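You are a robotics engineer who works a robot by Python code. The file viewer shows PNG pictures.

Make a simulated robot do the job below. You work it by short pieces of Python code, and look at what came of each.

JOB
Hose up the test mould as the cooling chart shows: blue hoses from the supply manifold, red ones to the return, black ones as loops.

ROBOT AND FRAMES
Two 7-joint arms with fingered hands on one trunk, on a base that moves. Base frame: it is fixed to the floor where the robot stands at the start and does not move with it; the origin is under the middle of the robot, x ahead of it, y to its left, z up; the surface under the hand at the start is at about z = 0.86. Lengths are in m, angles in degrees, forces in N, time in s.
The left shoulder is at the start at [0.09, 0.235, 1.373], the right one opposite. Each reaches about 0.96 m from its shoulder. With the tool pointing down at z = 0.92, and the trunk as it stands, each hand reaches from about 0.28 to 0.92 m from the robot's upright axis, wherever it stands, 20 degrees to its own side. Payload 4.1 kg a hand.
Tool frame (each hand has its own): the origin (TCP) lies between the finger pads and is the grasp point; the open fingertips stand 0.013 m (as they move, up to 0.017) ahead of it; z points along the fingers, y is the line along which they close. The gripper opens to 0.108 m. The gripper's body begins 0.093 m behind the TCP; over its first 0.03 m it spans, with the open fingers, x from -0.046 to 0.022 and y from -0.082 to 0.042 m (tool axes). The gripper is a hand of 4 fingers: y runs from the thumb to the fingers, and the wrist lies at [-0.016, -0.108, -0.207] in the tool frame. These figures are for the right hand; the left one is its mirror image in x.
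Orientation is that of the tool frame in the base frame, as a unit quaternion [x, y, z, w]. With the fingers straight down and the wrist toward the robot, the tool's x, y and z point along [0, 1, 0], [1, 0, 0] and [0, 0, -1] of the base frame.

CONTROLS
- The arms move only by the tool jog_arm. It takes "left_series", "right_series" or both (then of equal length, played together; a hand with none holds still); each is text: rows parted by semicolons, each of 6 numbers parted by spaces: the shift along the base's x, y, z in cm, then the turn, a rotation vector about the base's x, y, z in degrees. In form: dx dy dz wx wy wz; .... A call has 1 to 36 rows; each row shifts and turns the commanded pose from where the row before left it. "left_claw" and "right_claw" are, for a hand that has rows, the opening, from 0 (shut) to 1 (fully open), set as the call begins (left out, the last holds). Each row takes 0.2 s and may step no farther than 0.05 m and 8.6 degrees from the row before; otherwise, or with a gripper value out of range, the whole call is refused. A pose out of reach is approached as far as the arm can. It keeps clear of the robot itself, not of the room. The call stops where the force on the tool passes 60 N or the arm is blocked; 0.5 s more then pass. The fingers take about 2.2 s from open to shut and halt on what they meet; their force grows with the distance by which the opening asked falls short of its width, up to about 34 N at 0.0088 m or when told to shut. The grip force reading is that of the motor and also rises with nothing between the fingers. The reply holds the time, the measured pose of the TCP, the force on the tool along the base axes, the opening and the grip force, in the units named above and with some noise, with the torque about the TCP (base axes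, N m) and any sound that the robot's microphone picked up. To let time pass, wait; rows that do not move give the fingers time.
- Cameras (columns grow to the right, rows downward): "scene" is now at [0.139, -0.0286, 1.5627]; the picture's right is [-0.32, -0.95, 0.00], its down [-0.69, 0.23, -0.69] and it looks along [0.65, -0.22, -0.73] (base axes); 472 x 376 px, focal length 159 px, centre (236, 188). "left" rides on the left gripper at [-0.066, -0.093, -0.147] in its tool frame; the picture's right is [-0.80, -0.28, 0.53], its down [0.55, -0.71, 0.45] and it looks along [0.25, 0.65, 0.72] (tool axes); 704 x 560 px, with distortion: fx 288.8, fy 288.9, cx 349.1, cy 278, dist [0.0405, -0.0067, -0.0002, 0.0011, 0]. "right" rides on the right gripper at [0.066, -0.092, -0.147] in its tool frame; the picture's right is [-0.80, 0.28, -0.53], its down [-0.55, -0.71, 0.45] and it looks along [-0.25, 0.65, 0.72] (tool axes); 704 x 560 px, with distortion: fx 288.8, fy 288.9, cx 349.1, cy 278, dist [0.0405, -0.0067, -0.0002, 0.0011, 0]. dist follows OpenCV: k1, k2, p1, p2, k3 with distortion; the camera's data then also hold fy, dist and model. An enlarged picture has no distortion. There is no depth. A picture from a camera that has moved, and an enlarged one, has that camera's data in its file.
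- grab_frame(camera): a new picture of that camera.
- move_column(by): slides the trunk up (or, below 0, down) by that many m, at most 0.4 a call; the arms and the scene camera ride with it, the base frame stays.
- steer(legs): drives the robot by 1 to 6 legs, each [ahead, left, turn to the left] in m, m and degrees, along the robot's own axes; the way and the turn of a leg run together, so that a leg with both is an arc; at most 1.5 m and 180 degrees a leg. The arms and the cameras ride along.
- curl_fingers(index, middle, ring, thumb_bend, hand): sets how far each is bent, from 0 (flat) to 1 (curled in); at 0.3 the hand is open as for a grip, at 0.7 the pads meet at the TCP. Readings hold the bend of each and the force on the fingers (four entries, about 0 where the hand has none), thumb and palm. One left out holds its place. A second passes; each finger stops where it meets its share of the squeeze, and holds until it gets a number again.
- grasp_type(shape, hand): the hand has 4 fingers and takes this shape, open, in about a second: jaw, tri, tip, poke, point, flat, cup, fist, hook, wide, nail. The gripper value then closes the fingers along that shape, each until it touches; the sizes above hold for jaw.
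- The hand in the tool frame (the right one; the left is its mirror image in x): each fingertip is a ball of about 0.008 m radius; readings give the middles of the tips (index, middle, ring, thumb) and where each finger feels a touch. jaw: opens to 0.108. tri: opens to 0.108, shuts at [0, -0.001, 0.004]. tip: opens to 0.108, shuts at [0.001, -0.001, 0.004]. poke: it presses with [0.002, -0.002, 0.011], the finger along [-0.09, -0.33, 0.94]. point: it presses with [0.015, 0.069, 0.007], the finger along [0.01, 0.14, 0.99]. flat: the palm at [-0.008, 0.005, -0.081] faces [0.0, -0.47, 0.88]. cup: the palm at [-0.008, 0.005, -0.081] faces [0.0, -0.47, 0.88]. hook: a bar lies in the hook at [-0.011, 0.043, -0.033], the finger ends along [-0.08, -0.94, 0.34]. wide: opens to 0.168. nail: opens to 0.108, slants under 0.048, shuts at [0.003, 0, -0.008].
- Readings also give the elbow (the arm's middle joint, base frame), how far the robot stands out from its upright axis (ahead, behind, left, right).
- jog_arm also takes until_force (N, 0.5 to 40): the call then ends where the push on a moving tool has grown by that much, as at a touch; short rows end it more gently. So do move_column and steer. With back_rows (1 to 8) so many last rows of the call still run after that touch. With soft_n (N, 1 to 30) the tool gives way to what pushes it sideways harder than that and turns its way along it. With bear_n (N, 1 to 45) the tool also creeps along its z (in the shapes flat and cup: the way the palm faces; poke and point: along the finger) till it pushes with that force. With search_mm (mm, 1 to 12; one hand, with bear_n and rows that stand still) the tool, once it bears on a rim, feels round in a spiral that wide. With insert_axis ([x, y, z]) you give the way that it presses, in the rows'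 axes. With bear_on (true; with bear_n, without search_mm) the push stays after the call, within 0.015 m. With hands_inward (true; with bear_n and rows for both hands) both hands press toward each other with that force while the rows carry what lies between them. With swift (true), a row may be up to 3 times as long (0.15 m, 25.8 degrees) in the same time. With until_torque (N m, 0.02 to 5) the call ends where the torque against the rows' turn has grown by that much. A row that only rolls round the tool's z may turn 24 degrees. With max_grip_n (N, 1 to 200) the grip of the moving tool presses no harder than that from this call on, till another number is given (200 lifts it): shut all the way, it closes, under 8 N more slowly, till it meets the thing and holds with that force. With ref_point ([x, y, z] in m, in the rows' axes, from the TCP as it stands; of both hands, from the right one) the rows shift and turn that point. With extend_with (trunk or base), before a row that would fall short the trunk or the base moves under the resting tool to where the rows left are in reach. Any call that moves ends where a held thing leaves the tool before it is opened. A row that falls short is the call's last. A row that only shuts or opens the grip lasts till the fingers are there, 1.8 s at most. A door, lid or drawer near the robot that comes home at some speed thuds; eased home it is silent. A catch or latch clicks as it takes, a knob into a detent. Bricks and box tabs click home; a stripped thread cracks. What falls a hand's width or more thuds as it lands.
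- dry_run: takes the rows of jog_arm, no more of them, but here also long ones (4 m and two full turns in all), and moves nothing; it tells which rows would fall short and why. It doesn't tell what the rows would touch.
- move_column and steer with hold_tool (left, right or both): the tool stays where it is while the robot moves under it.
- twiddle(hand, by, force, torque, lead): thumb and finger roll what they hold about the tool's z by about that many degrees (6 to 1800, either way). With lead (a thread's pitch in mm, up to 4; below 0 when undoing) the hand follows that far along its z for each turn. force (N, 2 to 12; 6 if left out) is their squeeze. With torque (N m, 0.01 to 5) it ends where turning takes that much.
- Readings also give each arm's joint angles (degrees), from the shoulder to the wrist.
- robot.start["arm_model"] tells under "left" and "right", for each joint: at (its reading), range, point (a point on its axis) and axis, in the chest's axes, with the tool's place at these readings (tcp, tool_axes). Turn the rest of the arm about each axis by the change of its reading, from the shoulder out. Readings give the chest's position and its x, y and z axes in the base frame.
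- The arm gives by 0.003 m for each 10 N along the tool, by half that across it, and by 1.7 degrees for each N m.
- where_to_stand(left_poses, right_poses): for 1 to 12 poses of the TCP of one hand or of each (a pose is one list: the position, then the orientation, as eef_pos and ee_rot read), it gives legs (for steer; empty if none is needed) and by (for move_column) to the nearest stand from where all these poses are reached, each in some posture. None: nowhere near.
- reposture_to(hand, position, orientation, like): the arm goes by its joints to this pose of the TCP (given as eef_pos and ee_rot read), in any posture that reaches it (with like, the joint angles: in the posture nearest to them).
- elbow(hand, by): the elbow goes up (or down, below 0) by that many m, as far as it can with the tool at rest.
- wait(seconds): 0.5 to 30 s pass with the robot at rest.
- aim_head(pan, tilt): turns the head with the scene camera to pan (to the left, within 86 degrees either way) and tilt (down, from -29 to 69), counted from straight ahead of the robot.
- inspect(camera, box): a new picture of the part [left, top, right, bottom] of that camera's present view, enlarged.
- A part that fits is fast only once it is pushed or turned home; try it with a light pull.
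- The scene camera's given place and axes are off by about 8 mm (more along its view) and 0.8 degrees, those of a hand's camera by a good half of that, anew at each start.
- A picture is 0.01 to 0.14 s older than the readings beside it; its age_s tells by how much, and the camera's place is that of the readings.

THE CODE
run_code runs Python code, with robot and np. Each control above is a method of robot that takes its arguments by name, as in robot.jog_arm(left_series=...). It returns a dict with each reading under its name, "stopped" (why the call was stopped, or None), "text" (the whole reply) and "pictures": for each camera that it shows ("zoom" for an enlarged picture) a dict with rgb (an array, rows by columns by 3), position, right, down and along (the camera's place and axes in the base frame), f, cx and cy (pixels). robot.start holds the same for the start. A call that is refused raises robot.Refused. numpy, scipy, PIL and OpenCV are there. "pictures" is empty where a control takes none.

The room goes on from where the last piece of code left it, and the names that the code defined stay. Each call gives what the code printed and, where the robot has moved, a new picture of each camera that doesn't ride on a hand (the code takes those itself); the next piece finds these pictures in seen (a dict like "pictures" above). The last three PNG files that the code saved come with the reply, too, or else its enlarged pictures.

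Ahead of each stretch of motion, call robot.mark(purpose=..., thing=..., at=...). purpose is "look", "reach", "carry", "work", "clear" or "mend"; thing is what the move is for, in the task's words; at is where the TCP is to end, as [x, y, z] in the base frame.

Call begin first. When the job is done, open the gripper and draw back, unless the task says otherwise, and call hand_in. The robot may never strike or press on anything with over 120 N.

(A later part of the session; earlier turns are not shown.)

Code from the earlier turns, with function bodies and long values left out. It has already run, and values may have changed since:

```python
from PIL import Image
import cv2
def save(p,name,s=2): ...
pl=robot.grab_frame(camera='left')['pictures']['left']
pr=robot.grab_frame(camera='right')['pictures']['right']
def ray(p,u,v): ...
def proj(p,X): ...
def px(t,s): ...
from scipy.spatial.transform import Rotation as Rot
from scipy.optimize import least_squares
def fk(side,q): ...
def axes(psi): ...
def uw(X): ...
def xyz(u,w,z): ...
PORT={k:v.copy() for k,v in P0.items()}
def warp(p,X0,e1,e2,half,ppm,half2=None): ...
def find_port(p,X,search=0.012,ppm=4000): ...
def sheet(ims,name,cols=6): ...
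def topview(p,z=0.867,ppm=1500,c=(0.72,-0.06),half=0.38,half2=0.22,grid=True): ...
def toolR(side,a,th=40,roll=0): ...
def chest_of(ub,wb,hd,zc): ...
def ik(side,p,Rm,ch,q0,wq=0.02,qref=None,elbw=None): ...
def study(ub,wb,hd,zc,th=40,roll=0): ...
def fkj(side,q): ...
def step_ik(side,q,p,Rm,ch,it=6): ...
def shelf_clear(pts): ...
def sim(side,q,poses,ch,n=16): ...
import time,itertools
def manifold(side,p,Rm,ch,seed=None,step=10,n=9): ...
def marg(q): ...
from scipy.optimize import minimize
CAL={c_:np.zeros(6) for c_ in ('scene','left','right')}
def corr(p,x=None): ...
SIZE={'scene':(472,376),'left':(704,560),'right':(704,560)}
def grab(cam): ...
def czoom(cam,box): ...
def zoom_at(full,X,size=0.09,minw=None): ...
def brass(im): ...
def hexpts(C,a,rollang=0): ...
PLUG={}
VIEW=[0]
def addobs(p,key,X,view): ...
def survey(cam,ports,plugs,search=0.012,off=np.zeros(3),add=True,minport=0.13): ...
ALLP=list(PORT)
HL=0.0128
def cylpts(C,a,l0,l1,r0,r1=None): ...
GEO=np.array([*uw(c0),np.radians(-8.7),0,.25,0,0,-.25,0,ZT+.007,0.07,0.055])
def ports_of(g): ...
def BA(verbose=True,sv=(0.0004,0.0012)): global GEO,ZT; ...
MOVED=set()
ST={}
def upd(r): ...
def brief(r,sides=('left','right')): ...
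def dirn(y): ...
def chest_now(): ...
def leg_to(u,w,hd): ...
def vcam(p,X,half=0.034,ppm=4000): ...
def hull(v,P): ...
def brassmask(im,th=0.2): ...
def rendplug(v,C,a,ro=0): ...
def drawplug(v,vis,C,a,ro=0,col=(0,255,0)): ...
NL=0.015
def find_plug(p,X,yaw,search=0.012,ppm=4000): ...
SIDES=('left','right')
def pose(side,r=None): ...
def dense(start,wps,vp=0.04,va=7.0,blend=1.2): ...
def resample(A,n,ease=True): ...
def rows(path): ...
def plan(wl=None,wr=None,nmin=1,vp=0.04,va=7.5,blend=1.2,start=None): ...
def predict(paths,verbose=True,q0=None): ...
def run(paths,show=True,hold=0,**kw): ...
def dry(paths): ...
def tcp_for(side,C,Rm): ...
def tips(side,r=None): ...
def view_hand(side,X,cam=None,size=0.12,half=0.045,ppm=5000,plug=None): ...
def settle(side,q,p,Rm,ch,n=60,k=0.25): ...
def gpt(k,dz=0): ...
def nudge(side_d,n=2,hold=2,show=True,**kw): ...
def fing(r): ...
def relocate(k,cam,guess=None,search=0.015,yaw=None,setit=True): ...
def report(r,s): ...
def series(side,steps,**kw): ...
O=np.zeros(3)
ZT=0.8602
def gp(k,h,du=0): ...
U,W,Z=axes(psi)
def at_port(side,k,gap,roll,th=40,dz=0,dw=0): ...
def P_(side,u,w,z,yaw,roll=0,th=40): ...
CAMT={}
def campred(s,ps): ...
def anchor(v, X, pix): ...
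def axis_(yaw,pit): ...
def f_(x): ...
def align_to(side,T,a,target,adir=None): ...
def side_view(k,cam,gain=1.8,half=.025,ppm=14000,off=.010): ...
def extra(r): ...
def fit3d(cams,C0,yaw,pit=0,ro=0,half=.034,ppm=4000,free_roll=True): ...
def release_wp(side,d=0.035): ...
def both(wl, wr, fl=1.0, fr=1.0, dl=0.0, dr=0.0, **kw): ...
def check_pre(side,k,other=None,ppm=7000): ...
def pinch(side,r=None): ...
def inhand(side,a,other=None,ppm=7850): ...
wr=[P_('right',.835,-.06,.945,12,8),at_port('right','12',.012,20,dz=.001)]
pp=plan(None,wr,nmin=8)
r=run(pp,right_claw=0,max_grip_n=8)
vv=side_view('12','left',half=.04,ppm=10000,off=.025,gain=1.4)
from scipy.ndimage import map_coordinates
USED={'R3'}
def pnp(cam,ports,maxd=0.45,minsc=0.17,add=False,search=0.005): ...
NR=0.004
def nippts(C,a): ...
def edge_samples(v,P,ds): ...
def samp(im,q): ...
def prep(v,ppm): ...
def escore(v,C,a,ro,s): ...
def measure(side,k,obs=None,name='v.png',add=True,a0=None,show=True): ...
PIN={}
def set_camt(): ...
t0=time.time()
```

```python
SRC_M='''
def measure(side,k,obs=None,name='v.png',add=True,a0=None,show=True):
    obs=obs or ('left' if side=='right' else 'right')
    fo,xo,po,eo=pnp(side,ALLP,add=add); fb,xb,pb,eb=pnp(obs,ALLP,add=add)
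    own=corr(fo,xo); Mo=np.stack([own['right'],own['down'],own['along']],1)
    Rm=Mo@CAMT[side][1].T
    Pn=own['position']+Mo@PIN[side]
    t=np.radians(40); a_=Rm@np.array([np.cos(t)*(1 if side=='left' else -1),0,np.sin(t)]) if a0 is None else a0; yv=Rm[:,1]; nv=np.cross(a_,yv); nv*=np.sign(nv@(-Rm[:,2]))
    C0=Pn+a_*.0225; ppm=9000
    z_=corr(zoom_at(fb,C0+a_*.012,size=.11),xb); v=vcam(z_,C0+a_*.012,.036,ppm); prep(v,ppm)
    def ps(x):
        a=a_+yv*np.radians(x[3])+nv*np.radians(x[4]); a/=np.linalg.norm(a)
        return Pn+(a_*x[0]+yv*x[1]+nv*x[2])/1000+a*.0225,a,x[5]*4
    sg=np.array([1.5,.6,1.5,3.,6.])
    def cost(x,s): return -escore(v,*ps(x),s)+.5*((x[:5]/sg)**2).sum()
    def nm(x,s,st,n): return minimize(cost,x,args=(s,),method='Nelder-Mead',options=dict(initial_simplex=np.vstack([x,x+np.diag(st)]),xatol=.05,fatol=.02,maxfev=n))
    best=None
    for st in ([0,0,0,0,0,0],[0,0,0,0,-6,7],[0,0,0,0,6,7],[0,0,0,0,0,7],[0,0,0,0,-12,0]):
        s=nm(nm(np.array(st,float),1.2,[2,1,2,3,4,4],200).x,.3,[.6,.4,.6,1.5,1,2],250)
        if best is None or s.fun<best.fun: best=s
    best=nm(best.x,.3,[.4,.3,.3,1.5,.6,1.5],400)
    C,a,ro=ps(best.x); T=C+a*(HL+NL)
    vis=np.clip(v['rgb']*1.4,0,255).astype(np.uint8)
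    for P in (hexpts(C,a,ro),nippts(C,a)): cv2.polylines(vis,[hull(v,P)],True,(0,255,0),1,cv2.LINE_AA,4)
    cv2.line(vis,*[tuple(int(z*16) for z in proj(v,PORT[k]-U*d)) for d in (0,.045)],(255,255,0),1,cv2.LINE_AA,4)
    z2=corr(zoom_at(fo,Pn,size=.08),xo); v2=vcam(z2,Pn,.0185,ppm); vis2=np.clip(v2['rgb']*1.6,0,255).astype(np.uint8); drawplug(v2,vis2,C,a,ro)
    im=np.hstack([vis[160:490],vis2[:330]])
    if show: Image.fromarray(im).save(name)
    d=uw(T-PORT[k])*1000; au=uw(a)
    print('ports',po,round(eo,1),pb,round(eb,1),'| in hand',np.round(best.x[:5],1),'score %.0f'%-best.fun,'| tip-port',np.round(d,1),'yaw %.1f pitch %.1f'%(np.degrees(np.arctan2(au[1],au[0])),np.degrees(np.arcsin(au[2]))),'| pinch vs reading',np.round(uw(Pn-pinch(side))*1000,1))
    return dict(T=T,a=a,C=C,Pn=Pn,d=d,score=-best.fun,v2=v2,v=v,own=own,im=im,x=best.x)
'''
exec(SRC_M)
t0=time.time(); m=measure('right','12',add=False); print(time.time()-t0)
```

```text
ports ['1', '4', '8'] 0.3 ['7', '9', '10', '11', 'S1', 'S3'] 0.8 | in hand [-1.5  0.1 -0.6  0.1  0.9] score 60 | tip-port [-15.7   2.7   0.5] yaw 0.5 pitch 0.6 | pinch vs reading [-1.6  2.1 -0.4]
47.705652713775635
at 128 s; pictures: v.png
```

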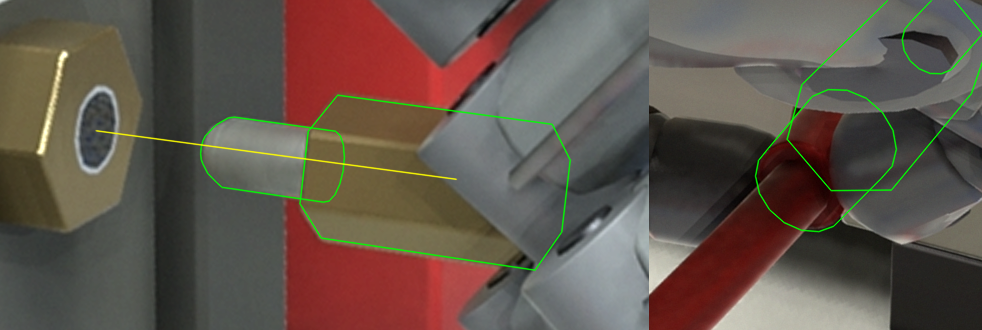

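```python
PIN['right']=PIN['right']+(lambda M:M.T@m['v2']['right'])(np.stack([m['own']['right'],m['own']['down'],m['own']['along']],1))*.0007
def feed(side,k,m,corr_=np.zeros(3),depth=0.009,rot=True):
    T=m['T']+corr_; a=m['a']; p,Rm=pose(side)
    Rc=Rot.align_vectors([U],[a])[0] if rot else Rot.identity()
    gap=-(T-PORT[k])@U; g1=min(gap,0.004); Ttcp=T+(pinch(side)-m['Pn'])   # tip in the arm's own readings
    shift=(PORT[k]-U*g1)-T
    g=(Ttcp+shift-Rc.apply(Ttcp-p),Rc.as_matrix()@Rm)
    n1=max(2,int(np.ceil(np.linalg.norm(shift)/.005)),int(np.ceil(np.degrees(Rc.magnitude())/3)))
    path=resample(dense((p,Rm),[g]),n1,ease=False); n2=int(np.ceil((g1+depth)/.002))
    path+=[(g[0]+U*(g1+depth)*(i+1)/n2,g[1]) for i in range(n2)]
    robot.mark(purpose='work',thing='hose plug into port '+k,at=[float(x) for x in path[-1][0]+U*.006])
    r=run({side:path},show=False,until_force=4); report(r,side)
    dep=(pose(side)[0]-g[0])@U-g1; print('depth mm %.1f'%(dep*1000),extra(r)); return r,dep
r,dep=feed('right','12',m,-W*.0008)
Image.fromarray(side_view('12','left',half=.025,ppm=9000,off=.015,gain=1.4)['vis']).save('v.png')
```

```text
t 130.3 F [-0.6 -0.1 -0.3] gap 0.0064 grip 6.0 ff 5.6 7.0 tipz [76.7 85.9] sep 23.7 touch(u,w,z) [[1.2, -4.2, 2.1], [3.0, 6.5, -2.6]] stopped in row 10 (right hand): the force on the tool changed by as much as was asked; the commanded pose now lies on the row's line, as far along as the tool got
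depth mm 4.7 ["stopped in row 10 (right hand): the force on the tool changed by as much as was asked; the commanded pose now lies on the row's line, as far along as the tool got"]
at 130 s; pictures: scene, v.png
```

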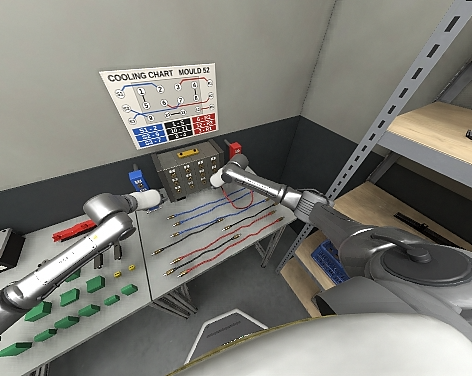

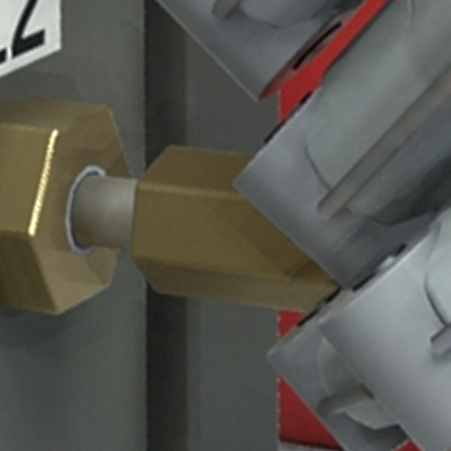

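```python
def heard(r): return [l for l in r['text'].split('\n') if l.startswith('heard')]
def press(side,k,dep,lat=np.zeros(3)):
    tot=0.015-dep+0.0105; n=int(np.ceil(tot/.002))
    r=series(side,[U*tot/n+lat/3]*3+[U*tot/n]*(n-3)+[O],until_force=28,max_grip_n=25,**{side+'_claw':0}); report(r,side); print(heard(r),'pinch-port',np.round(uw(pinch(side)-PORT[k])*1000,1))
    return r
def pull(side,k):
    F=-(np.array(ST.get(side+'_mean force',ST[side+'_force']))@U); d=(max(F,0)+7)*.00046; p0=pinch(side)
    r=series(side,[-U*d/4]*4+[O,O]); report(r,side); print(heard(r),'moved back %.1f'%(-(pinch(side)-p0)@U*1000),'pinch-port',np.round(uw(pinch(side)-PORT[k])*1000,1)); return r
r=press('right','12',dep)
if any('snap' in l for l in heard(r)): r=pull('right','12')
Image.fromarray(side_view('12','left',half=.025,ppm=9000,off=.015,gain=1.4)['vis']).save('v.png')
```

```text
t 133.4 F [-8.2 -1.7  0.7] gap 0.0079 grip 24.9 ff 22.1 29.3 tipz [73.4 83.2] sep 21.3 touch(u,w,z) [[1.1, -5.3, 2.5], [5.7, 3.8, -3.8]] stopped in row 12 (right hand): the force on the tool changed by as much as was asked; the commanded pose now lies on the row's line, as far along as the tool got
['heard: snap'] pinch-port [-30.7  -2.4  -0.7]
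t 135.1 F [ 6.5 -0.6  0.5] gap 0.0059 grip 24.2 ff 18.5 19.8 tipz [74.9 83.6] sep 22.5 touch(u,w,z) [[2.0, -4.1, 2.4], [1.7, 5.8, -3.1]] 
[] moved back 2.1 pinch-port [-32.8  -2.    0.7]
at 135 s; pictures: scene, v.png
```

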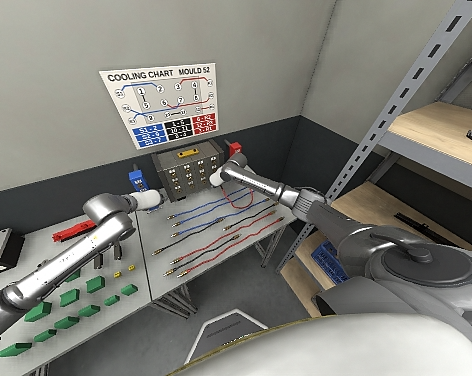

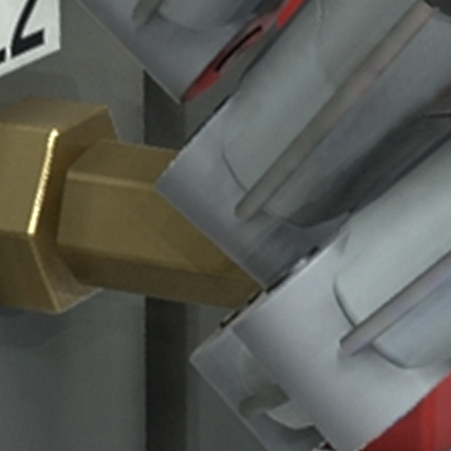

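```python
USED.add('12')
for k in ('H5L','H5R','H6L','H6R','H8L','H8R','H7L','H7R','H9L','H9R','H4L','H4R'): print(k,uw(PLUG[k][0]),end='; ')
print()
ch=chest_now()
for nm,chx in (('now',ch),('B',chest_of(.13,.06,0,1.36)),('C',chest_of(.16,.09,-3,1.30)),('low',(ch[0]-Z*.08,ch[1]))):
  for yaw in (90,78):
    g=tcp_for('left',gp('H6L',.009),toolR('left',dirn(yaw),40,-2)); m_=manifold('left',*g,chx,seed=np.array([45,-10,-85,60,10,-105,80.]),step=8,n=8)
    if m_: q,pts=max(m_,key=lambda t:marg(t[0])); print(nm,yaw,np.round(q).astype(int),np.round(pts[3],2),round(marg(q)))
    else: print(nm,yaw,'--')
z_=czoom('scene',[120,165,300,285]); Image.fromarray(topview(z_,z=.864)).save('t.png')
```

```text
H5L [0.685  0.2303 0.8674]; H5R [ 0.6959 -0.0744  0.8674]; H6L [ 0.6397 -0.0837  0.8674]; H6R [ 0.6395 -0.3887  0.8674]; H8L [0.5791 0.2063 0.8674]; H8R [ 0.579  -0.0986  0.8674]; H7L [0.6095 0.1708 0.8674]; H7R [ 0.6031 -0.334   0.8674]; H9L [0.5479 0.1601 0.8674]; H9R [ 0.5507 -0.3445  0.8674]; H4L [0.7263 0.1402 0.8674]; H4R [ 0.6875 -0.364   0.8674]; 
now 90 [  65  -23 -108   41   45 -101   91] [0.49 0.09 1.17] 0
now 78 [  62  -18 -105   54   32 -102   86] [0.51 0.12 1.16] 5
B 90 [  62  -21 -106   49   34 -101   86] [0.46 0.09 1.16] 2
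B 78 [  59  -15 -104   60   22  -99   80] [0.47 0.12 1.15] 8
C 90 [  72  -18 -103   64   45 -110   94] [0.53 0.1  1.15] 5
C 78 [  74  -14 -107   74   41 -106   92] [0.55 0.12 1.16] 9
low 90 [  81  -17 -107   63   60 -107  100] [0.54 0.09 1.17] 6
low 78 [  55  -15  -84   64    8 -115   71] [0.51 0.14 1.06] 0
at 135 s; pictures: t.png
```

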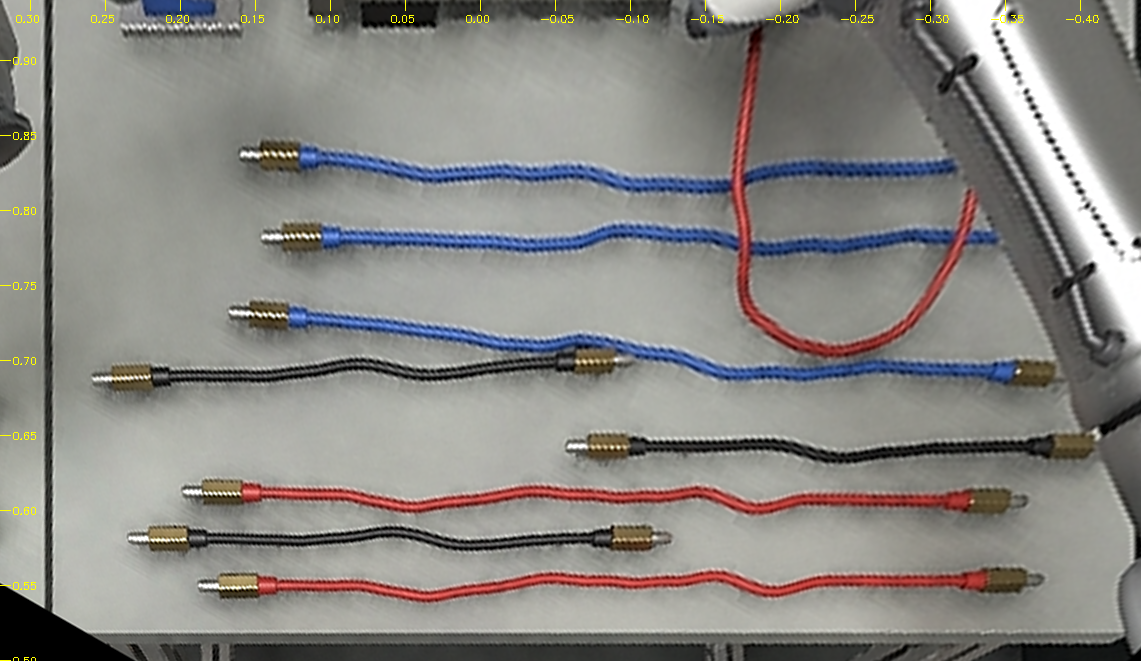

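```python
def best_m(side,g,chx,seed):
    m_=manifold(side,*g,chx,seed=np.array(seed,float),step=10,n=6)
    if not m_: return None
    return max(m_,key=lambda t:marg(t[0]))
for st in [None,(.10,.0,0,1.36),(.14,-.03,0,1.36),(.14,-.03,0,1.43),(.14,0,10,1.36),(.12,0.0,-10,1.36),(.14,-.08,0,1.36)]:
    chx=chest_now() if st is None else chest_of(*st); s=str(st)
    for yaw,th in ((90,40),(90,28),(70,40),(70,28)):
        b_=best_m('left',tcp_for('left',gp('H6L',.009),toolR('left',dirn(yaw),th,-2)),chx,[45,-10,-85,60,10,-105,80])
        s+=' | %d/%d: %s'%(yaw,th,'--' if b_ is None else '%d %s'%(marg(b_[0]),np.round(b_[0][[1,2,5]]).astype(int)))
    q,e,pts=ik('right',*tcp_for('right',gp('H6R',.009),toolR('right',-W,40,-2)),chx,np.array([10,14,-15,90,-20,-60,0.]),wq=.3,qref=[10,14,-15,90,-20,-60,0.])
    print(s,'| R clr %.2f'%shelf_clear(pts))
```

```text
None | 90/40: 0 [ -23 -108 -101] | 90/28: 9 [ -14 -104 -100] | 70/40: 9 [ -14 -105 -101] | 70/28: 16 [  -6 -103  -95] | R clr 0.14
(0.1, 0.0, 0, 1.36) | 90/40: 12 [ -10 -105 -102] | 90/28: 20 [  -3 -107  -95] | 70/40: 20 [  -3 -111  -94] | 70/28: 27 [   4 -106  -88] | R clr 0.04
(0.14, -0.03, 0, 1.36) | 90/40: 9 [ -14  -66 -103] | 90/28: 14 [  -9  -65 -100] | 70/40: 18 [ -3 -76 -96] | 70/28: 23 [  2 -74 -92] | R clr 0.01
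(0.14, -0.03, 0, 1.43) | 90/40: 13 [  -9 -106 -101] | 90/28: 20 [  -2 -112  -94] | 70/40: 21 [ -1 -98 -94] | 70/28: 27 [   5 -106  -87] | R clr 0.01
(0.14, 0, 10, 1.36) | 90/40: 2 [ -21 -103 -103] | 90/28: 10 [ -13 -103  -98] | 70/40: 11 [ -12 -102  -96] | 70/28: 17 [  -6 -103  -89] | R clr 0.04
(0.12, 0.0, -10, 1.36) | 90/40: 10 [ -13  -54 -103] | 90/28: 14 [  -8  -54 -100] | 70/40: 18 [ -4 -61 -94] | 70/28: 24 [  1 -61 -91] | R clr 0.03
(0.14, -0.08, 0, 1.36) | 90/40: 12 [  -8  -62 -103] | 90/28: 17 [ -6 -58 -97] | 70/40: 22 [  0 -66 -90] | 70/28: 26 [  4 -64 -87] | R clr -0.03
at 135 s; pictures: none, as the robot has not moved
```

```python
HM=np.array([(0,285),(235,200),(280,215),(330,245),(365,305),(378,385),(340,405),(220,360),(100,490),(90,560),(0,560)],np.float32)
def vis_margin(obs,ps,k):
    q=campred(obs,ps); out=[]
    for d in (0.0,.02,.04):
        c_=proj(q,PORT[k]-U*d); x=c_[0] if obs=='left' else 704-c_[0]
        out.append(min(-cv2.pointPolygonTest(HM,(float(x),float(c_[1])),True),c_[0],c_[1],704-c_[0],560-c_[1]))
    d=uw(PORT[k]-U*.012-q['position']); return 'margin px %.0f bearing %.0f elev %.0f'%(min(out),np.degrees(np.arctan2(abs(d[1]),d[0])),np.degrees(np.arctan2(-d[2],np.hypot(d[0],d[1]))))
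def release(side,k,claw=0.21):
    F=np.array(ST.get(side+'_mean force',ST[side+'_force']))@U
    robot.mark(purpose='clear',thing='hose plug in port '+k,at=[float(x) for x in release_wp(side)[0]])
    r=series(side,[U*max(F,0)*.0004,O,O],**{side+'_claw':claw}); report(r,side); USED.add(k); return r
def arms_gap(paths,q0=None):
    ch=chest_now(); n=len(next(iter(paths.values()))); Q={s:np.array((q0 or {}).get(s,ST[s+'_joint angles']),float) for s in SIDES}; best=(9,None)
    for i in range(n):
        B={}
        for s in SIDES:
            p,Rm=paths[s][i] if s in paths else pose(s)
            Q[s],e,pts=step_ik(s,Q[s],p,Rm,ch); pts=np.array([xyz(*t) for t in pts]); sx=1 if s=='left' else -1
            L_=[(pts[3]*(1-t)+pts[5]*t,.07-.02*t) for t in np.linspace(0,1,6)]+[(pts[6],.05)]
            L_+=[(p+Rm@np.array([x*sx,y,z]),r_) for x,y,z,r_ in ((.014,-.05,-.15,.045),(.012,-.005,-.10,.048),(.012,.025,-.05,.033),(0,-.03,-.04,.028),(0,0,-.008,.02),(-.066,-.092,-.15,.028))]
            B[s]=L_
        for ia,(a_,ra) in enumerate(B['left']):
            for ib,(b_,rb) in enumerate(B['right']):
                d=np.linalg.norm(a_-b_)-ra-rb
                if d<best[0]: best=(round(float(d),3),(i,ia,ib))
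    print(' arms gap',best); return best[0]
print(relocate('H5L','scene').shape)
def pre(side,k,h=.026,roll=-1.5,du=0,dyaw=0): return tcp_for(side,gp(k,h,du),toolR(side,dirn(PLUG[k][1]+dyaw),40,roll))
wl=[P_('left',.74,.20,.97,55),pre('left','H5L',.05),pre('left','H5L')]
wr=[release_wp('right',.03),P_('right',.80,-.15,1.0,-25,15),P_('right',.73,-.13,.98,-80,0)]
pp=both(wl,wr); predict(pp); dry(pp); arms_gap(pp)
```

```text
H5L scene [0.6857 0.2302 0.8674] 92.1864566112216 0.988
(203, 257, 3)
 pred left 15 rows q [  11    4  -44   91  -43 -102   38] elb [0.37 0.34 0.99] err 0.000 margin 12 shelf 9.000 elbz 0.99
 pred right 15 rows q [ 19   9 -36 103 -27 -85   4] elb [ 0.33 -0.17  1.01] err 0.000 margin 30 shelf 0.041 elbz 1.01
['every row is in reach']
 arms gap (0.026, (15, 5, 12))
at 135 s; pictures: scene, 666_zoom.png
```

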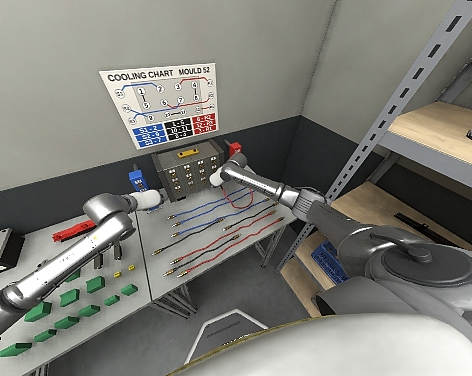

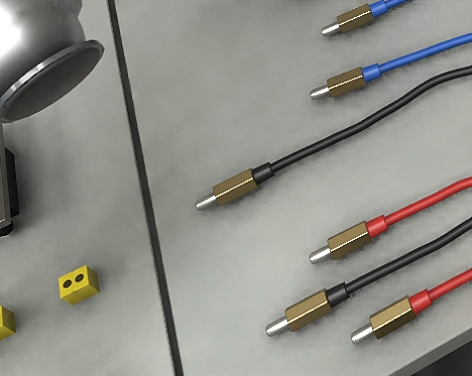

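```python
r=release('right','12')
wr=[release_wp('right',.03),P_('right',.80,-.17,1.0,-25,15),P_('right',.74,-.19,.98,-80,0)]
robot.mark(purpose='reach',thing='black hose (10-11)',at=[float(x) for x in gp('H5L',.009)])
pp=both(wl,wr); r=run(pp,left_claw=.21); print(extra(r))
sheet(check_pre('left','H5L','scene',ppm=5000),'v.png',2)
```

```text
t 136.2 F [ 0.2  0.1 -0. ] gap 0.0232 grip 0.0 ff 0.1 0.0 tipz [71.8 87.7] sep 40.0 touch(u,w,z) [None, None] 
t 140.2 stopped None ["left joints allow a turn about the tool's z of: [270.0, -40.0]", "right joints allow a turn about the tool's z of: [70.0, -240.0]"]
  left uwz [0.6863 0.2163 0.88  ] F [ 0.7 -0.5 -0.5] gap 0.0222 grip 0.1 q [  11    4  -44   92  -44 -102   37] elb [0.366 0.342 0.986]
  right uwz [ 0.7419 -0.1945  0.9713] F [ 0.2  0.  -0.6] gap 0.0224 grip 0.0 q [ 18  13 -31 103 -23 -81   2] elb [ 0.322 -0.196  1.013]
[]
H5L left [0.6881 0.2258 0.8674] 73.59862641570655 0.233
[-0.2859  1.0389 25.2498]
at 140 s; pictures: scene, v.png
```

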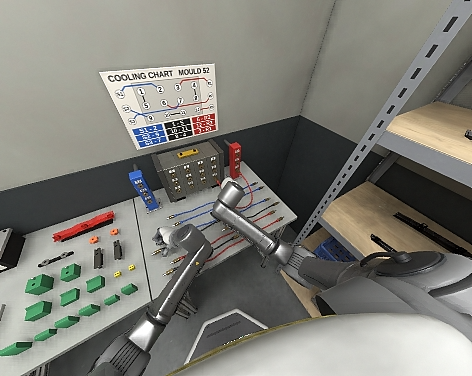

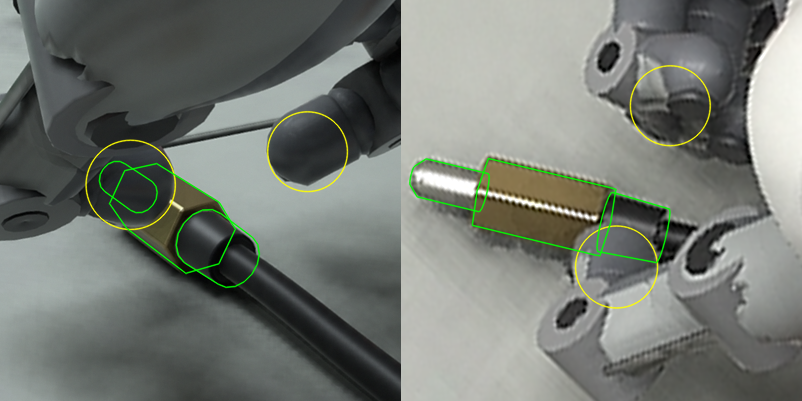

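```python
def descend(side,k,du=0,hlow=.005,first=.013):
    d=gp(k,0,du)-pinch(side); h=-d[2]; d[2]=0; n=max(1,int(np.ceil((h-first)/.005))); m=int(np.ceil((first-hlow)/.002))
    r=series(side,[(d-Z*(h-first))/n]*n+[-Z*(first-hlow)/m]*m,until_force=2.5); report(r,side); return r
def shut(sides,F=11):
    r=upd(robot.jog_arm(**{s+'_series':'0 0 0 0 0 0;0 0 0 0 0 0;0 0 0 0 0 0' for s in sides},**{s+'_claw':0 for s in sides},max_grip_n=F))
    if min(r[s+'_grasp_force'] for s in sides)<4.5: r=upd(robot.jog_arm(**{s+'_series':'0 0 0 0 0 0;0 0 0 0 0 0' for s in sides}))
    for s in sides: report(r,s)
    return r
def holding(side,r=None):
    r=r or ST; f=r[side+'_finger forces']; t=tips(side,r); sep=np.linalg.norm(t[0]-t[3])
    return f[0]>1.5 and f[4]>1.5 and .0185<sep<.027
def up(side,dz,du=0,dw=0): p,Rm=pose(side); return (p+Z*dz+U*du+W*dw,Rm)
r=descend('left','H5L')
if tips('left')[[0,3]][:,2].mean()-ZT<.0125:
    r=shut(['left'])
    if holding('left'):
        wl=[up('left',.015,0,.004),P_('left',.665,.235,.905,65),P_('left',.69,.235,.925,25)]
        robot.mark(purpose='carry',thing='black hose (10-11)',at=[float(x) for x in wl[-1][0]])
        pp=plan(wl,None,vp=.025,va=7); r=run(pp); report(r,'left')
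z_=czoom('scene',[120,165,300,285]); Image.fromarray(topview(z_,z=.864,c=(.70,.08),half=.22,half2=.12,ppm=2000)).save('t.png')
```

```text
t 142.2 F [-0.9 -0.4 -0.8] gap 0.022 grip 0.0 ff 0.6 0.0 tipz [ 9.5 11.1] sep 38.9 touch(u,w,z) [[-2.8, 4.1, -9.3], None] stopped in row 7 (left hand): the force on the tool changed by as much as was asked; the commanded pose now lies on the row's line, as far along as the tool got
t 144.1 F [0.4 0.2 2.4] gap 0.0051 grip 11.1 ff 10.4 9.2 tipz [ 9.7 11. ] sep 21.0 touch(u,w,z) [[-4.1, 1.9, -2.2], [6.2, 5.3, -2.7]] 
t 147.2 stopped None ["left joints allow a turn about the tool's z of: [260.0, -100.0]"]
  left uwz [0.6957 0.239  0.9172] F [ 0.6 -0.5 -0.5] gap 0.004 grip 4.9 q [  7  42 -53 123 -14 -59   6] elb [0.376 0.584 1.065]
t 147.2 F [ 0.6 -0.5 -0.5] gap 0.004 grip 4.9 ff 5.3 5.4 tipz [61.2 63. ] sep 21.5 touch(u,w,z) [[-2.0, 4.8, -1.7], [5.7, -4.2, -3.8]]
at 147 s; pictures: scene, t.png
```

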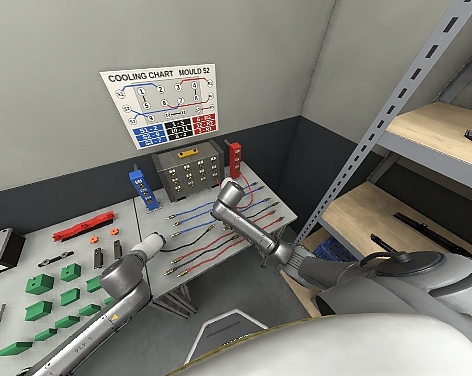

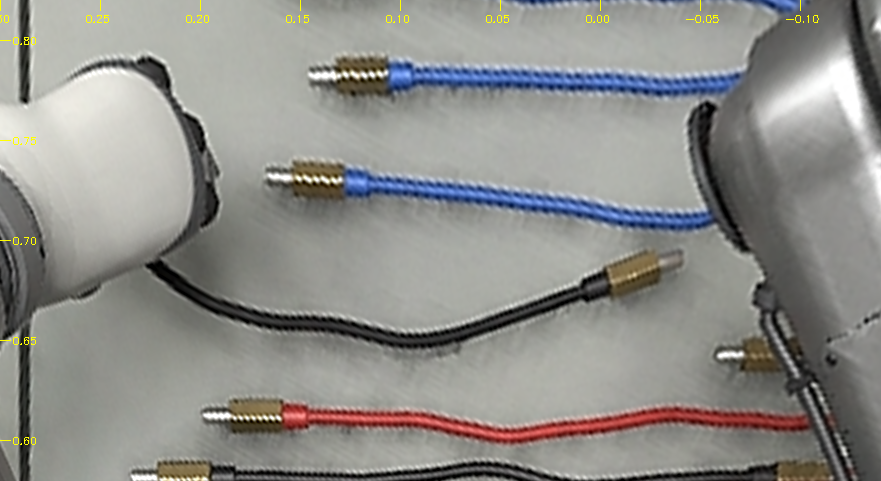

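```python
MOVED.update(['H5L','H5R'])
v0=relocate('H5R','scene',xyz(.684,-.016,GEO[10]),yaw=-71)
wr=[pre('right','H5R',.055),pre('right','H5R')]
pp=plan(None,wr); predict(pp); dry(pp); g_=arms_gap(pp)
if g_>0.02:
    robot.mark(purpose='reach',thing='black hose (10-11)',at=[float(x) for x in gp('H5R',.009)])
    r=run(pp); print(extra(r))
sheet([v0]+check_pre('right','H5R','left',ppm=5000),'v.png',3)
```

```text
H5R scene [ 0.6798 -0.0146  0.8674] -71.62734892165685 0.988
 pred right 9 rows q [  9   2 -51  94 -40 -75  15] elb [ 0.26 -0.11  0.99] err 0.000 margin 25 shelf 0.159 elbz 0.99
['every row is in reach']
 arms gap (0.07, (9, 8, 7))
t 150.1 stopped None ["right joints allow a turn about the tool's z of: [60.0, -160.0]"]
  right uwz [ 0.676  -0.0015  0.8797] F [0.6 0.2 0. ] gap 0.0224 grip 0.1 q [ 17  10 -61  96 -33 -82  26] elb [ 0.305 -0.164  1.   ]
[]
H5R right [ 0.6758 -0.0057  0.8674] -51.106508587991726 0.147
[ 0.9473 -2.7106 25.2368]
at 150 s; pictures: scene, v.png
```

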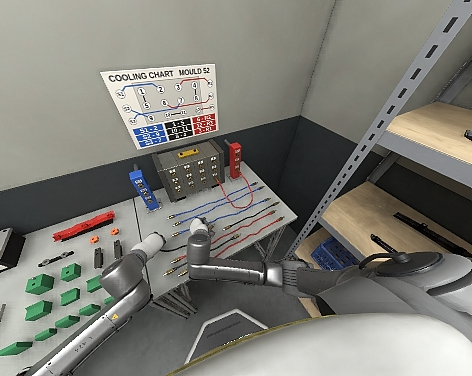

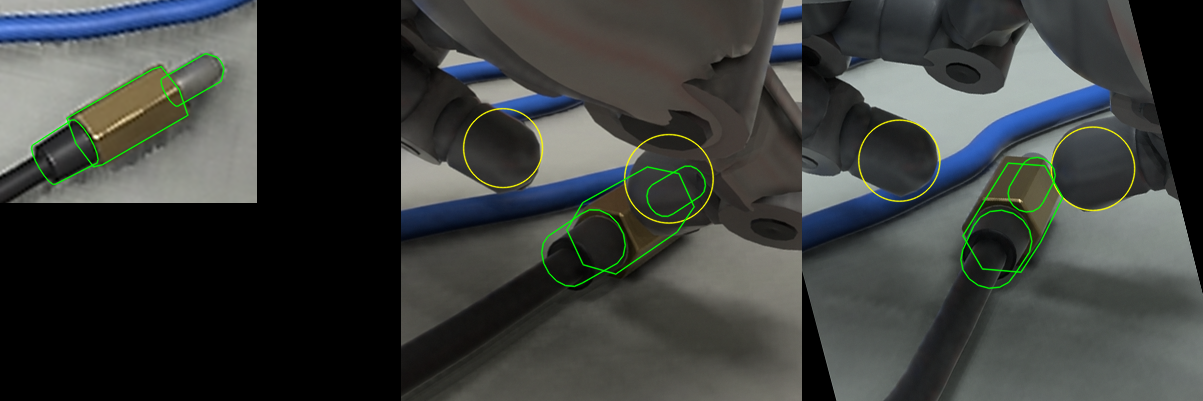

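```python
PLUG['H5R'][0]=PLUG['H5R'][0]+dirn(-72)*.0015-U*.0005
r=descend('right','H5R')
if tips('right')[[0,3]][:,2].mean()-ZT<.0125: r=shut(['right'])
print(holding('left'),holding('right'))
for c_ in ((.83,.09,.93,20),(.83,.09,.95,25),(.83,.10,.93,12),(.82,.09,.91,25)): print(c_,vis_margin('left',P_('left',*c_),'11'))
wr=[up('right',.02),P_('right',.72,-.015,.935,-45,5),P_('right',.80,-.065,.95,-12,10),at_port('right','11',.013,12,dz=.001)]
wl=[P_('left',.75,.19,.94,25),P_('left',.83,.095,.935,22)]
pp=both(wl,wr,dl=.1,fl=.9,va=7); predict(pp); dry(pp); arms_gap(pp)
print([round(float(np.linalg.norm(a_[0]-b_[0])),3) for a_,b_ in zip(pp['left'],pp['right'])])
Image.fromarray(inhand('right',dirn(-72),'left',ppm=4500)[0]).save('v.png')
```

```text
t 151.9 F [-0.2 -0.3  0.7] gap 0.0224 grip 0.0 ff 0.0 0.4 tipz [ 8.9 10.3] sep 38.6 touch(u,w,z) [None, None] stopped in row 6 (right hand): the force on the tool changed by as much as was asked; the commanded pose now lies on the row's line, as far along as the tool got
t 153.2 F [ 0.1 -0.1  1.5] gap 0.007 grip 7.5 ff 7.9 7.8 tipz [8.7 9.6] sep 22.9 touch(u,w,z) [[-3.5, -5.0, -2.4], [7.3, -2.2, -1.3]] 
True True
(0.83, 0.09, 0.93, 20) margin px 23 bearing 42 elev 10
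(0.83, 0.09, 0.95, 25) margin px 43 bearing 40 elev 14
(0.83, 0.1, 0.93, 12) margin px 6 bearing 47 elev 10
(0.82, 0.09, 0.91, 25) margin px 27 bearing 39 elev 7
 pred left 14 rows q [ 31  26 -55  97  -1 -57   2] elb [0.51 0.44 1.07] err 0.000 margin 21 shelf 9.000 elbz 1.06
 pred right 14 rows q [ 55  41 -75  90  56 -31 -51] elb [ 0.46 -0.34  1.22] err 0.000 margin 33 shelf 0.013 elbz 1.00
['every row is in reach']
 arms gap (0.052, (14, 9, 9))
[0.246, 0.244, 0.24, 0.233, 0.227, 0.221, 0.215, 0.211, 0.206, 0.201, 0.196, 0.192, 0.188, 0.185, 0.184]
at 153 s; pictures: scene, v.png
```

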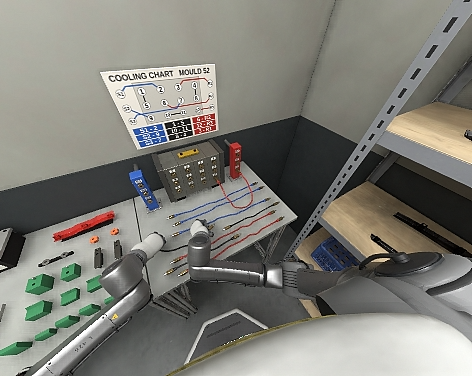

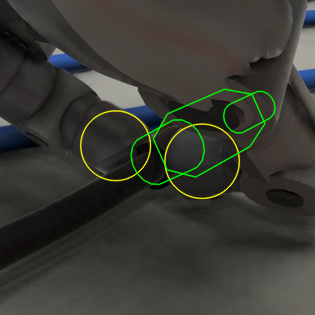

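```python
wr=[up('right',.02),P_('right',.72,-.015,.935,-45,8),P_('right',.80,-.065,.95,-12,18),at_port('right','11',.013,20,dz=.001)]
wl=[P_('left',.75,.19,.94,25),P_('left',.83,.10,.93,20)]
pp=both(wl,wr,dl=.1,fl=.9,va=7); predict(pp)
robot.mark(purpose='carry',thing='black hose (10-11)',at=[float(x) for x in wr[-1][0]])
r=run(pp); report(r,'left'); report(r,'right'); print(extra(r))
m=measure('right','11')
```

```text
pred left 14 rows q [ 31  27 -56  97   0 -54   1] elb [0.51 0.45 1.07] err 0.000 margin 21 shelf 9.000 elbz 1.06
 pred right 14 rows q [ 52  37 -69  90  48 -43 -52] elb [ 0.46 -0.32  1.19] err 0.000 margin 33 shelf 0.031 elbz 1.00
t 157.1 stopped None ["left joints allow a turn about the tool's z of: [140.0, -80.0]", "right joints allow a turn about the tool's z of: [80.0, -130.0]"]
  left uwz [0.8374 0.0997 0.9239] F [ 0.2  0.3 -0.7] gap 0.0044 grip 5.0 q [ 30  27 -55  98   0 -55   0] elb [0.51  0.451 1.069]
  right uwz [ 0.8563 -0.0896  0.9348] F [ 0.4 -1.1 -0.5] gap 0.0052 grip 4.7 q [ 51  38 -69  92  47 -43 -51] elb [ 0.453 -0.328  1.19 ]
t 157.1 F [ 0.2  0.3 -0.7] gap 0.0044 grip 5.0 ff 4.8 4.9 tipz [67.8 69.7] sep 21.5 touch(u,w,z) [[-1.6, 5.4, -1.4], [3.3, -5.4, -2.0]] 
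t 157.1 F [ 0.4 -1.1 -0.5] gap 0.0052 grip 4.7 ff 4.4 4.4 tipz [73.9 83.8] sep 23.0 touch(u,w,z) [[0.5, -5.3, 1.1], [2.3, 6.2, -4.2]] 
[]
ports ['3', '7', '8', 'S1', 'S2'] 0.2 ['3', '7', '11', 'S2', 'S3'] 0.4 | in hand [ 0.3  0.2 -1.5 -0.6 -9.9] score 6 | tip-port [-14.4  -5.2  -8.9] yaw -3.9 pitch -9.0 | pinch vs reading [-1.5  0.9 -0.2]
at 157 s; pictures: scene, v.png
```

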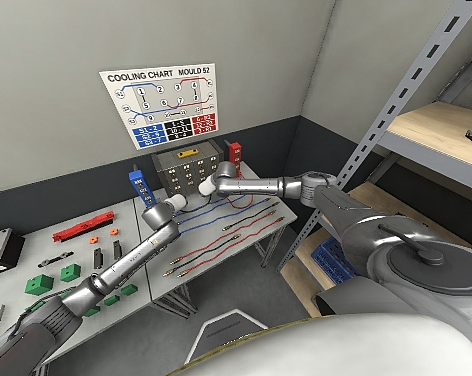

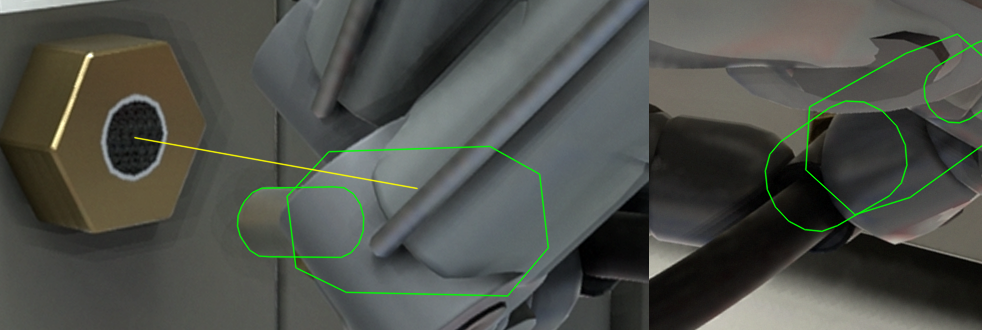

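```python
X=m['C']
a_=vcam(zoom_at(grab('scene'),X,size=.16),X,.05,4500); b_=vcam(zoom_at(grab('left'),X,size=.2),X-U*.01,.075,3000); c_=vcam(zoom_at(grab('right'),m['Pn'],size=.14),m['Pn'],.04,5625)
ims=[]
for v_ in (a_,b_,c_):
    vis=np.clip(v_['rgb']*1.5,0,255).astype(np.uint8); drawplug(v_,vis,m['C'],m['a']); ims.append(vis)
sheet(ims,'v.png',3)
```

```text
at 157 s; pictures: v.png
```

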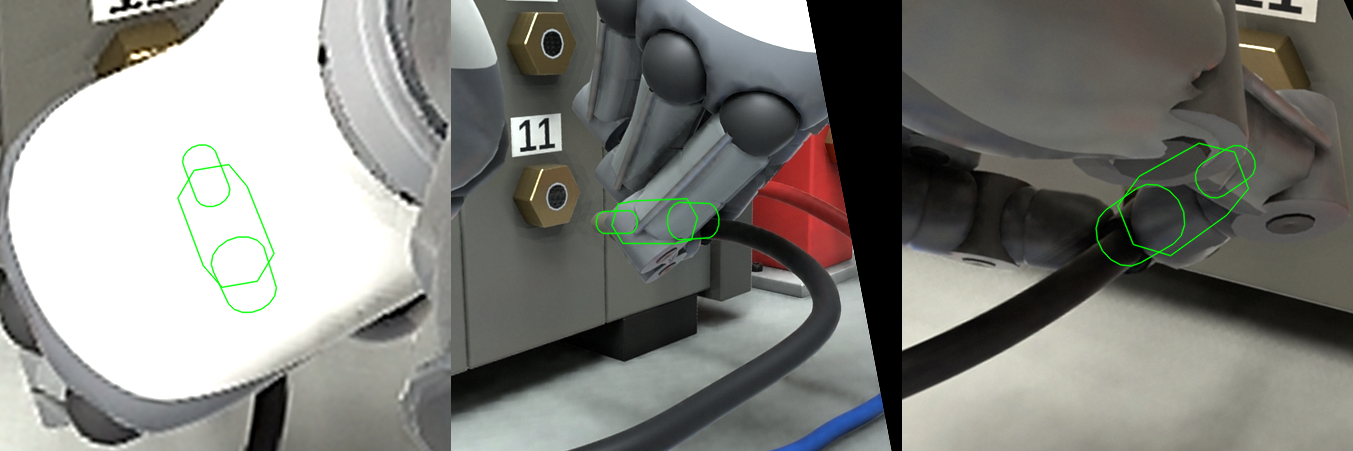

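```python
def repose(side,m,k,gap,droll=0,frac=1.0):
    p,Rm=pose(side); Ttcp=m['T']+(pinch(side)-m['Pn']); Rc=Rot.align_vectors([U],[m['a']])[0]; Rc=Rot.from_rotvec(Rc.as_rotvec()*frac)
    Rc=Rot.from_rotvec(U*np.radians(droll)*(1 if side=='left' else -1))*Rc
    return (Ttcp+(PORT[k]-U*gap-m['T'])-Rc.apply(Ttcp-p),Rc.as_matrix()@Rm)
for dr in (0,-10,-20):
    pp=plan(None,[repose('right',m,'11',.010,dr)],nmin=4); predict(pp)
for c_ in ((.85,.11,.93,15),(.85,.115,.92,12),(.855,.11,.91,15),(.85,.12,.93,10)): print(c_,vis_margin('left',P_('left',*c_),'11'))
m_=manifold('right',*repose('right',m,'11',.010,-20),chest_now(),seed=np.array(ST['right_joint angles']),step=10,n=10)
for q,pts in m_[::2]: print(np.round(q).astype(int),np.round(pts[3],2))
```

```text
pred right 4 rows q [ 47  38 -68  92  38 -36 -54] elb [ 0.44 -0.33  1.17] err 0.000 margin 52 shelf 0.021 elbz 1.17
 pred right 4 rows q [ 45  40 -66  91  47 -27 -57] elb [ 0.43 -0.34  1.17] err 0.000 margin 53 shelf 0.011 elbz 1.17
 pred right 5 rows q [ 46  42 -67  90  61 -17 -64] elb [ 0.42 -0.35  1.18] err 0.000 margin 53 shelf 0.001 elbz 1.17
(0.85, 0.11, 0.93, 15) margin px 34 bearing 50 elev 10
(0.85, 0.115, 0.92, 12) margin px 26 bearing 52 elev 8
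(0.855, 0.11, 0.91, 15) margin px 34 bearing 50 elev 7
(0.85, 0.12, 0.93, 10) margin px 24 bearing 53 elev 10
[ 54  44 -85  86  35  -3 -30] [ 0.45 -0.36  1.22]
[ 53  44 -81  88  48  -7 -44] [ 0.44 -0.36  1.21]
[ 49  43 -73  89  58 -13 -57] [ 0.43 -0.36  1.19]
[ 43  40 -62  90  63 -21 -69] [ 0.42 -0.35  1.16]
[ 37  35 -50  90  64 -31 -78] [ 0.4  -0.33  1.12]
[ 32  28 -37  89  62 -41 -86] [ 0.38 -0.29  1.09]
[ 28  20 -25  89  58 -50 -94] [ 0.38 -0.25  1.06]
[  26   11  -14   88   52  -60 -101] [ 0.37 -0.2   1.04]
[  26    2   -2   87   46  -69 -109] [ 0.38 -0.14  1.03]
[  28   -7   10   86   39  -76 -117] [ 0.39 -0.09  1.04]
[  32  -15   23   85   31  -81 -126] [ 0.41 -0.04  1.05]
at 157 s; pictures: none, as the robot has not moved
```

```python
pp=plan([P_('left',.85,.115,.92,12)],[repose('right',m,'11',.010,-14)],nmin=5)
r=run(pp); report(r,'left'); report(r,'right'); print(extra(r))
exec(SRC_M.replace("sg=np.array([1.5,.6,1.5,3.,6.])","sg=np.array([1.5,.6,1.5,3.,8.])"))
m=measure('right','11')
```

```text
t 158.5 stopped None ["left joints allow a turn about the tool's z of: [240.0, -60.0]", "right joints allow a turn about the tool's z of: [80.0, -230.0]"]
  left uwz [0.855  0.1188 0.9139] F [ 0.6  0.5 -0.2] gap 0.0044 grip 5.0 q [ 32  33 -57  96   7 -44  -6] elb [0.524 0.482 1.089]
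  right uwz [ 0.8599 -0.0853  0.9369] F [-0.  -0.5 -0.4] gap 0.0053 grip 4.8 q [ 45  40 -65  92  50 -24 -58] elb [ 0.42  -0.351  1.165]
t 158.5 F [ 0.6  0.5 -0.2] gap 0.0044 grip 5.0 ff 4.9 4.9 tipz [57.8 59.7] sep 21.5 touch(u,w,z) [[0.0, 5.7, -1.7], [4.3, -5.6, -3.6]] 
t 158.5 F [-0.  -0.5 -0.4] gap 0.0053 grip 4.8 ff 4.4 4.4 tipz [77.7 82.2] sep 23.0 touch(u,w,z) [[1.0, -5.6, 0.2], [3.6, 6.8, -2.1]] 
[]
ports ['3', '7', '8', 'S1', 'S2'] 0.3 ['2', '3', '4', '7', '11', 'S2', 'S3'] 0.5 | in hand [-1.6  0.4 -3.8 -0.5 -6.2] score 38 | tip-port [-11.6   1.8   0.7] yaw 0.5 pitch 3.8 | pinch vs reading [-0.7  1.2 -0.3]
at 159 s; pictures: scene, v.png
```

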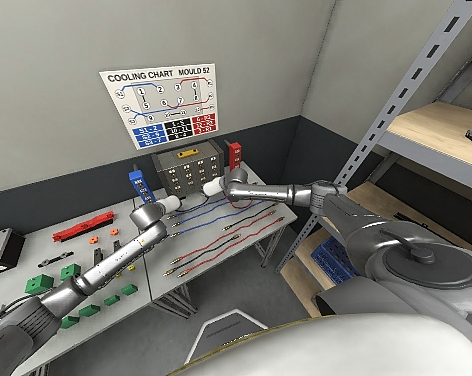

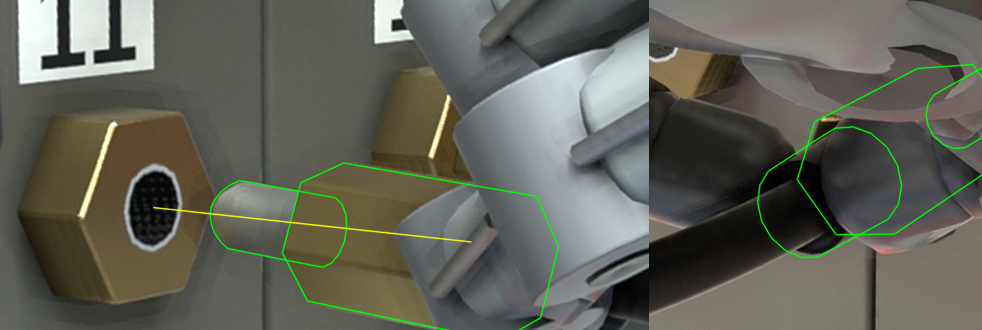

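```python
exec(SRC_M.replace("sg=np.array([1.5,.6,1.5,3.,6.])","sg=np.array([1.1,.6,2.,3.,8.])").replace("+a*.0225,a,","+a*.0212,a,"))
def plug_in(side,k,m,corr_=np.zeros(3),obs=None,rot=True):
    obs=obs or ('left' if side=='right' else 'right')
    r,dep=feed(side,k,m,corr_,rot=rot); ims=[side_view(k,obs,half=.025,ppm=7000,off=.015,gain=1.4)['vis']]; ok=False
    if dep>0.0038 and holding(side):
        r=press(side,k,dep)
        if any('snap' in l for l in heard(r)): r=pull(side,k); ok=True
        ims.append(side_view(k,obs,half=.025,ppm=7000,off=.015,gain=1.4)['vis'])
    sheet(ims,'v.png',2); return ok
ok=plug_in('right','11',m)
```

```text
t 160.7 F [-1.6 -0.4 -0.2] gap 0.0049 grip 8.4 ff 7.2 7.7 tipz [80.7 85. ] sep 22.0 touch(u,w,z) [[0.5, -5.5, -0.4], [4.1, 5.3, -4.9]] stopped in row 8 (right hand): the force on the tool changed by as much as was asked; the commanded pose now lies on the row's line, as far along as the tool got
depth mm 2.5 ["stopped in row 8 (right hand): the force on the tool changed by as much as was asked; the commanded pose now lies on the row's line, as far along as the tool got"]
at 161 s; pictures: scene, v.png
```

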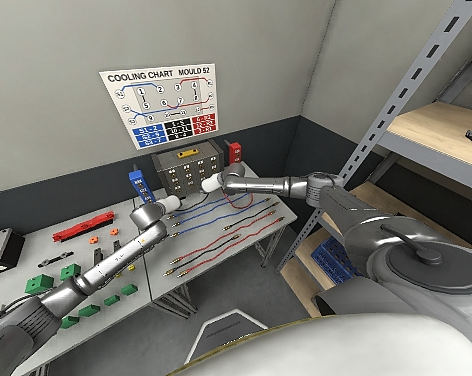

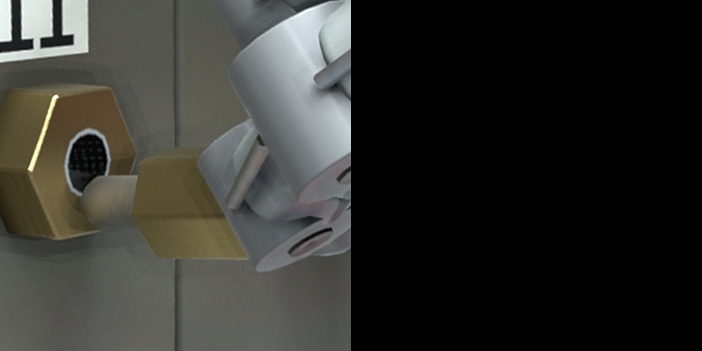

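```python
m=measure('right','11')
v_=m['v']; o,d=ray(v_,*proj(v_,m['T'])); Xf=o+d*((PORT['11']-o)@U-.0004)/(d@U); print('if on the face',uw(Xf-PORT['11'])*1000)
```

```text
ports ['3', '7', '8', 'S1', 'S2'] 1.0 ['2', '3', '4', '7', '11', 'S2', 'S3'] 0.8 | in hand [ -0.3   0.2  -5.   -1.9 -12.3] score 36 | tip-port [ 1.6 -2.2 -6.3] yaw -2.0 pitch -5.7 | pinch vs reading [-1.6  1.2 -1.1]
if on the face [-0.4     0.1177 -5.8652]
at 161 s; pictures: v.png
```

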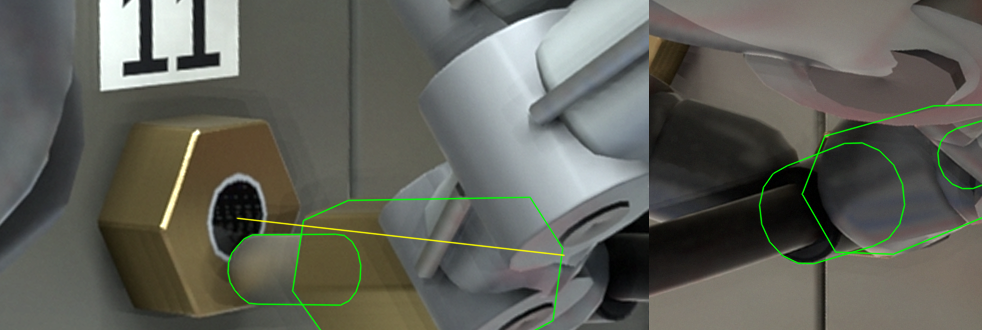

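```python
m['T']=Xf.copy()
robot.mark(purpose='mend',thing='black hose into port 11',at=[float(x) for x in PORT['11']-U*.045])
p,Rm=pose('right'); g=repose('right',m,'11',.005)
pp=plan(None,[(p-U*.004,Rm),(g[0]+Z*.0005,g[1])],nmin=4,blend=.2); r=run(pp); report(r,'right')
m=measure('right','11')
```

```text
t 162.2 stopped None ["right joints allow a turn about the tool's z of: [80.0, -230.0]"]
  right uwz [ 0.8686 -0.0898  0.9418] F [-0.2  0.9 -0.1] gap 0.0052 grip 4.9 q [ 47  41 -67  90  54 -21 -62] elb [ 0.426 -0.353  1.175]
t 162.2 F [-0.2  0.9 -0.1] gap 0.0052 grip 4.9 ff 4.5 4.4 tipz [82.4 87.4] sep 22.5 touch(u,w,z) [[0.6, -5.3, -0.9], [3.4, 5.5, -4.4]] 
ports ['3', '7', '8', 'S1', 'S2'] 0.5 ['2', '3', '4', '7', '11', 'S2', 'S3'] 0.2 | in hand [ -0.9   0.1  -4.6  -1.2 -12.8] score 41 | tip-port [-3.1 -2.6  0.8] yaw 0.6 pitch -0.9 | pinch vs reading [-0.5  1.8 -0.2]
at 162 s; pictures: scene, v.png
```

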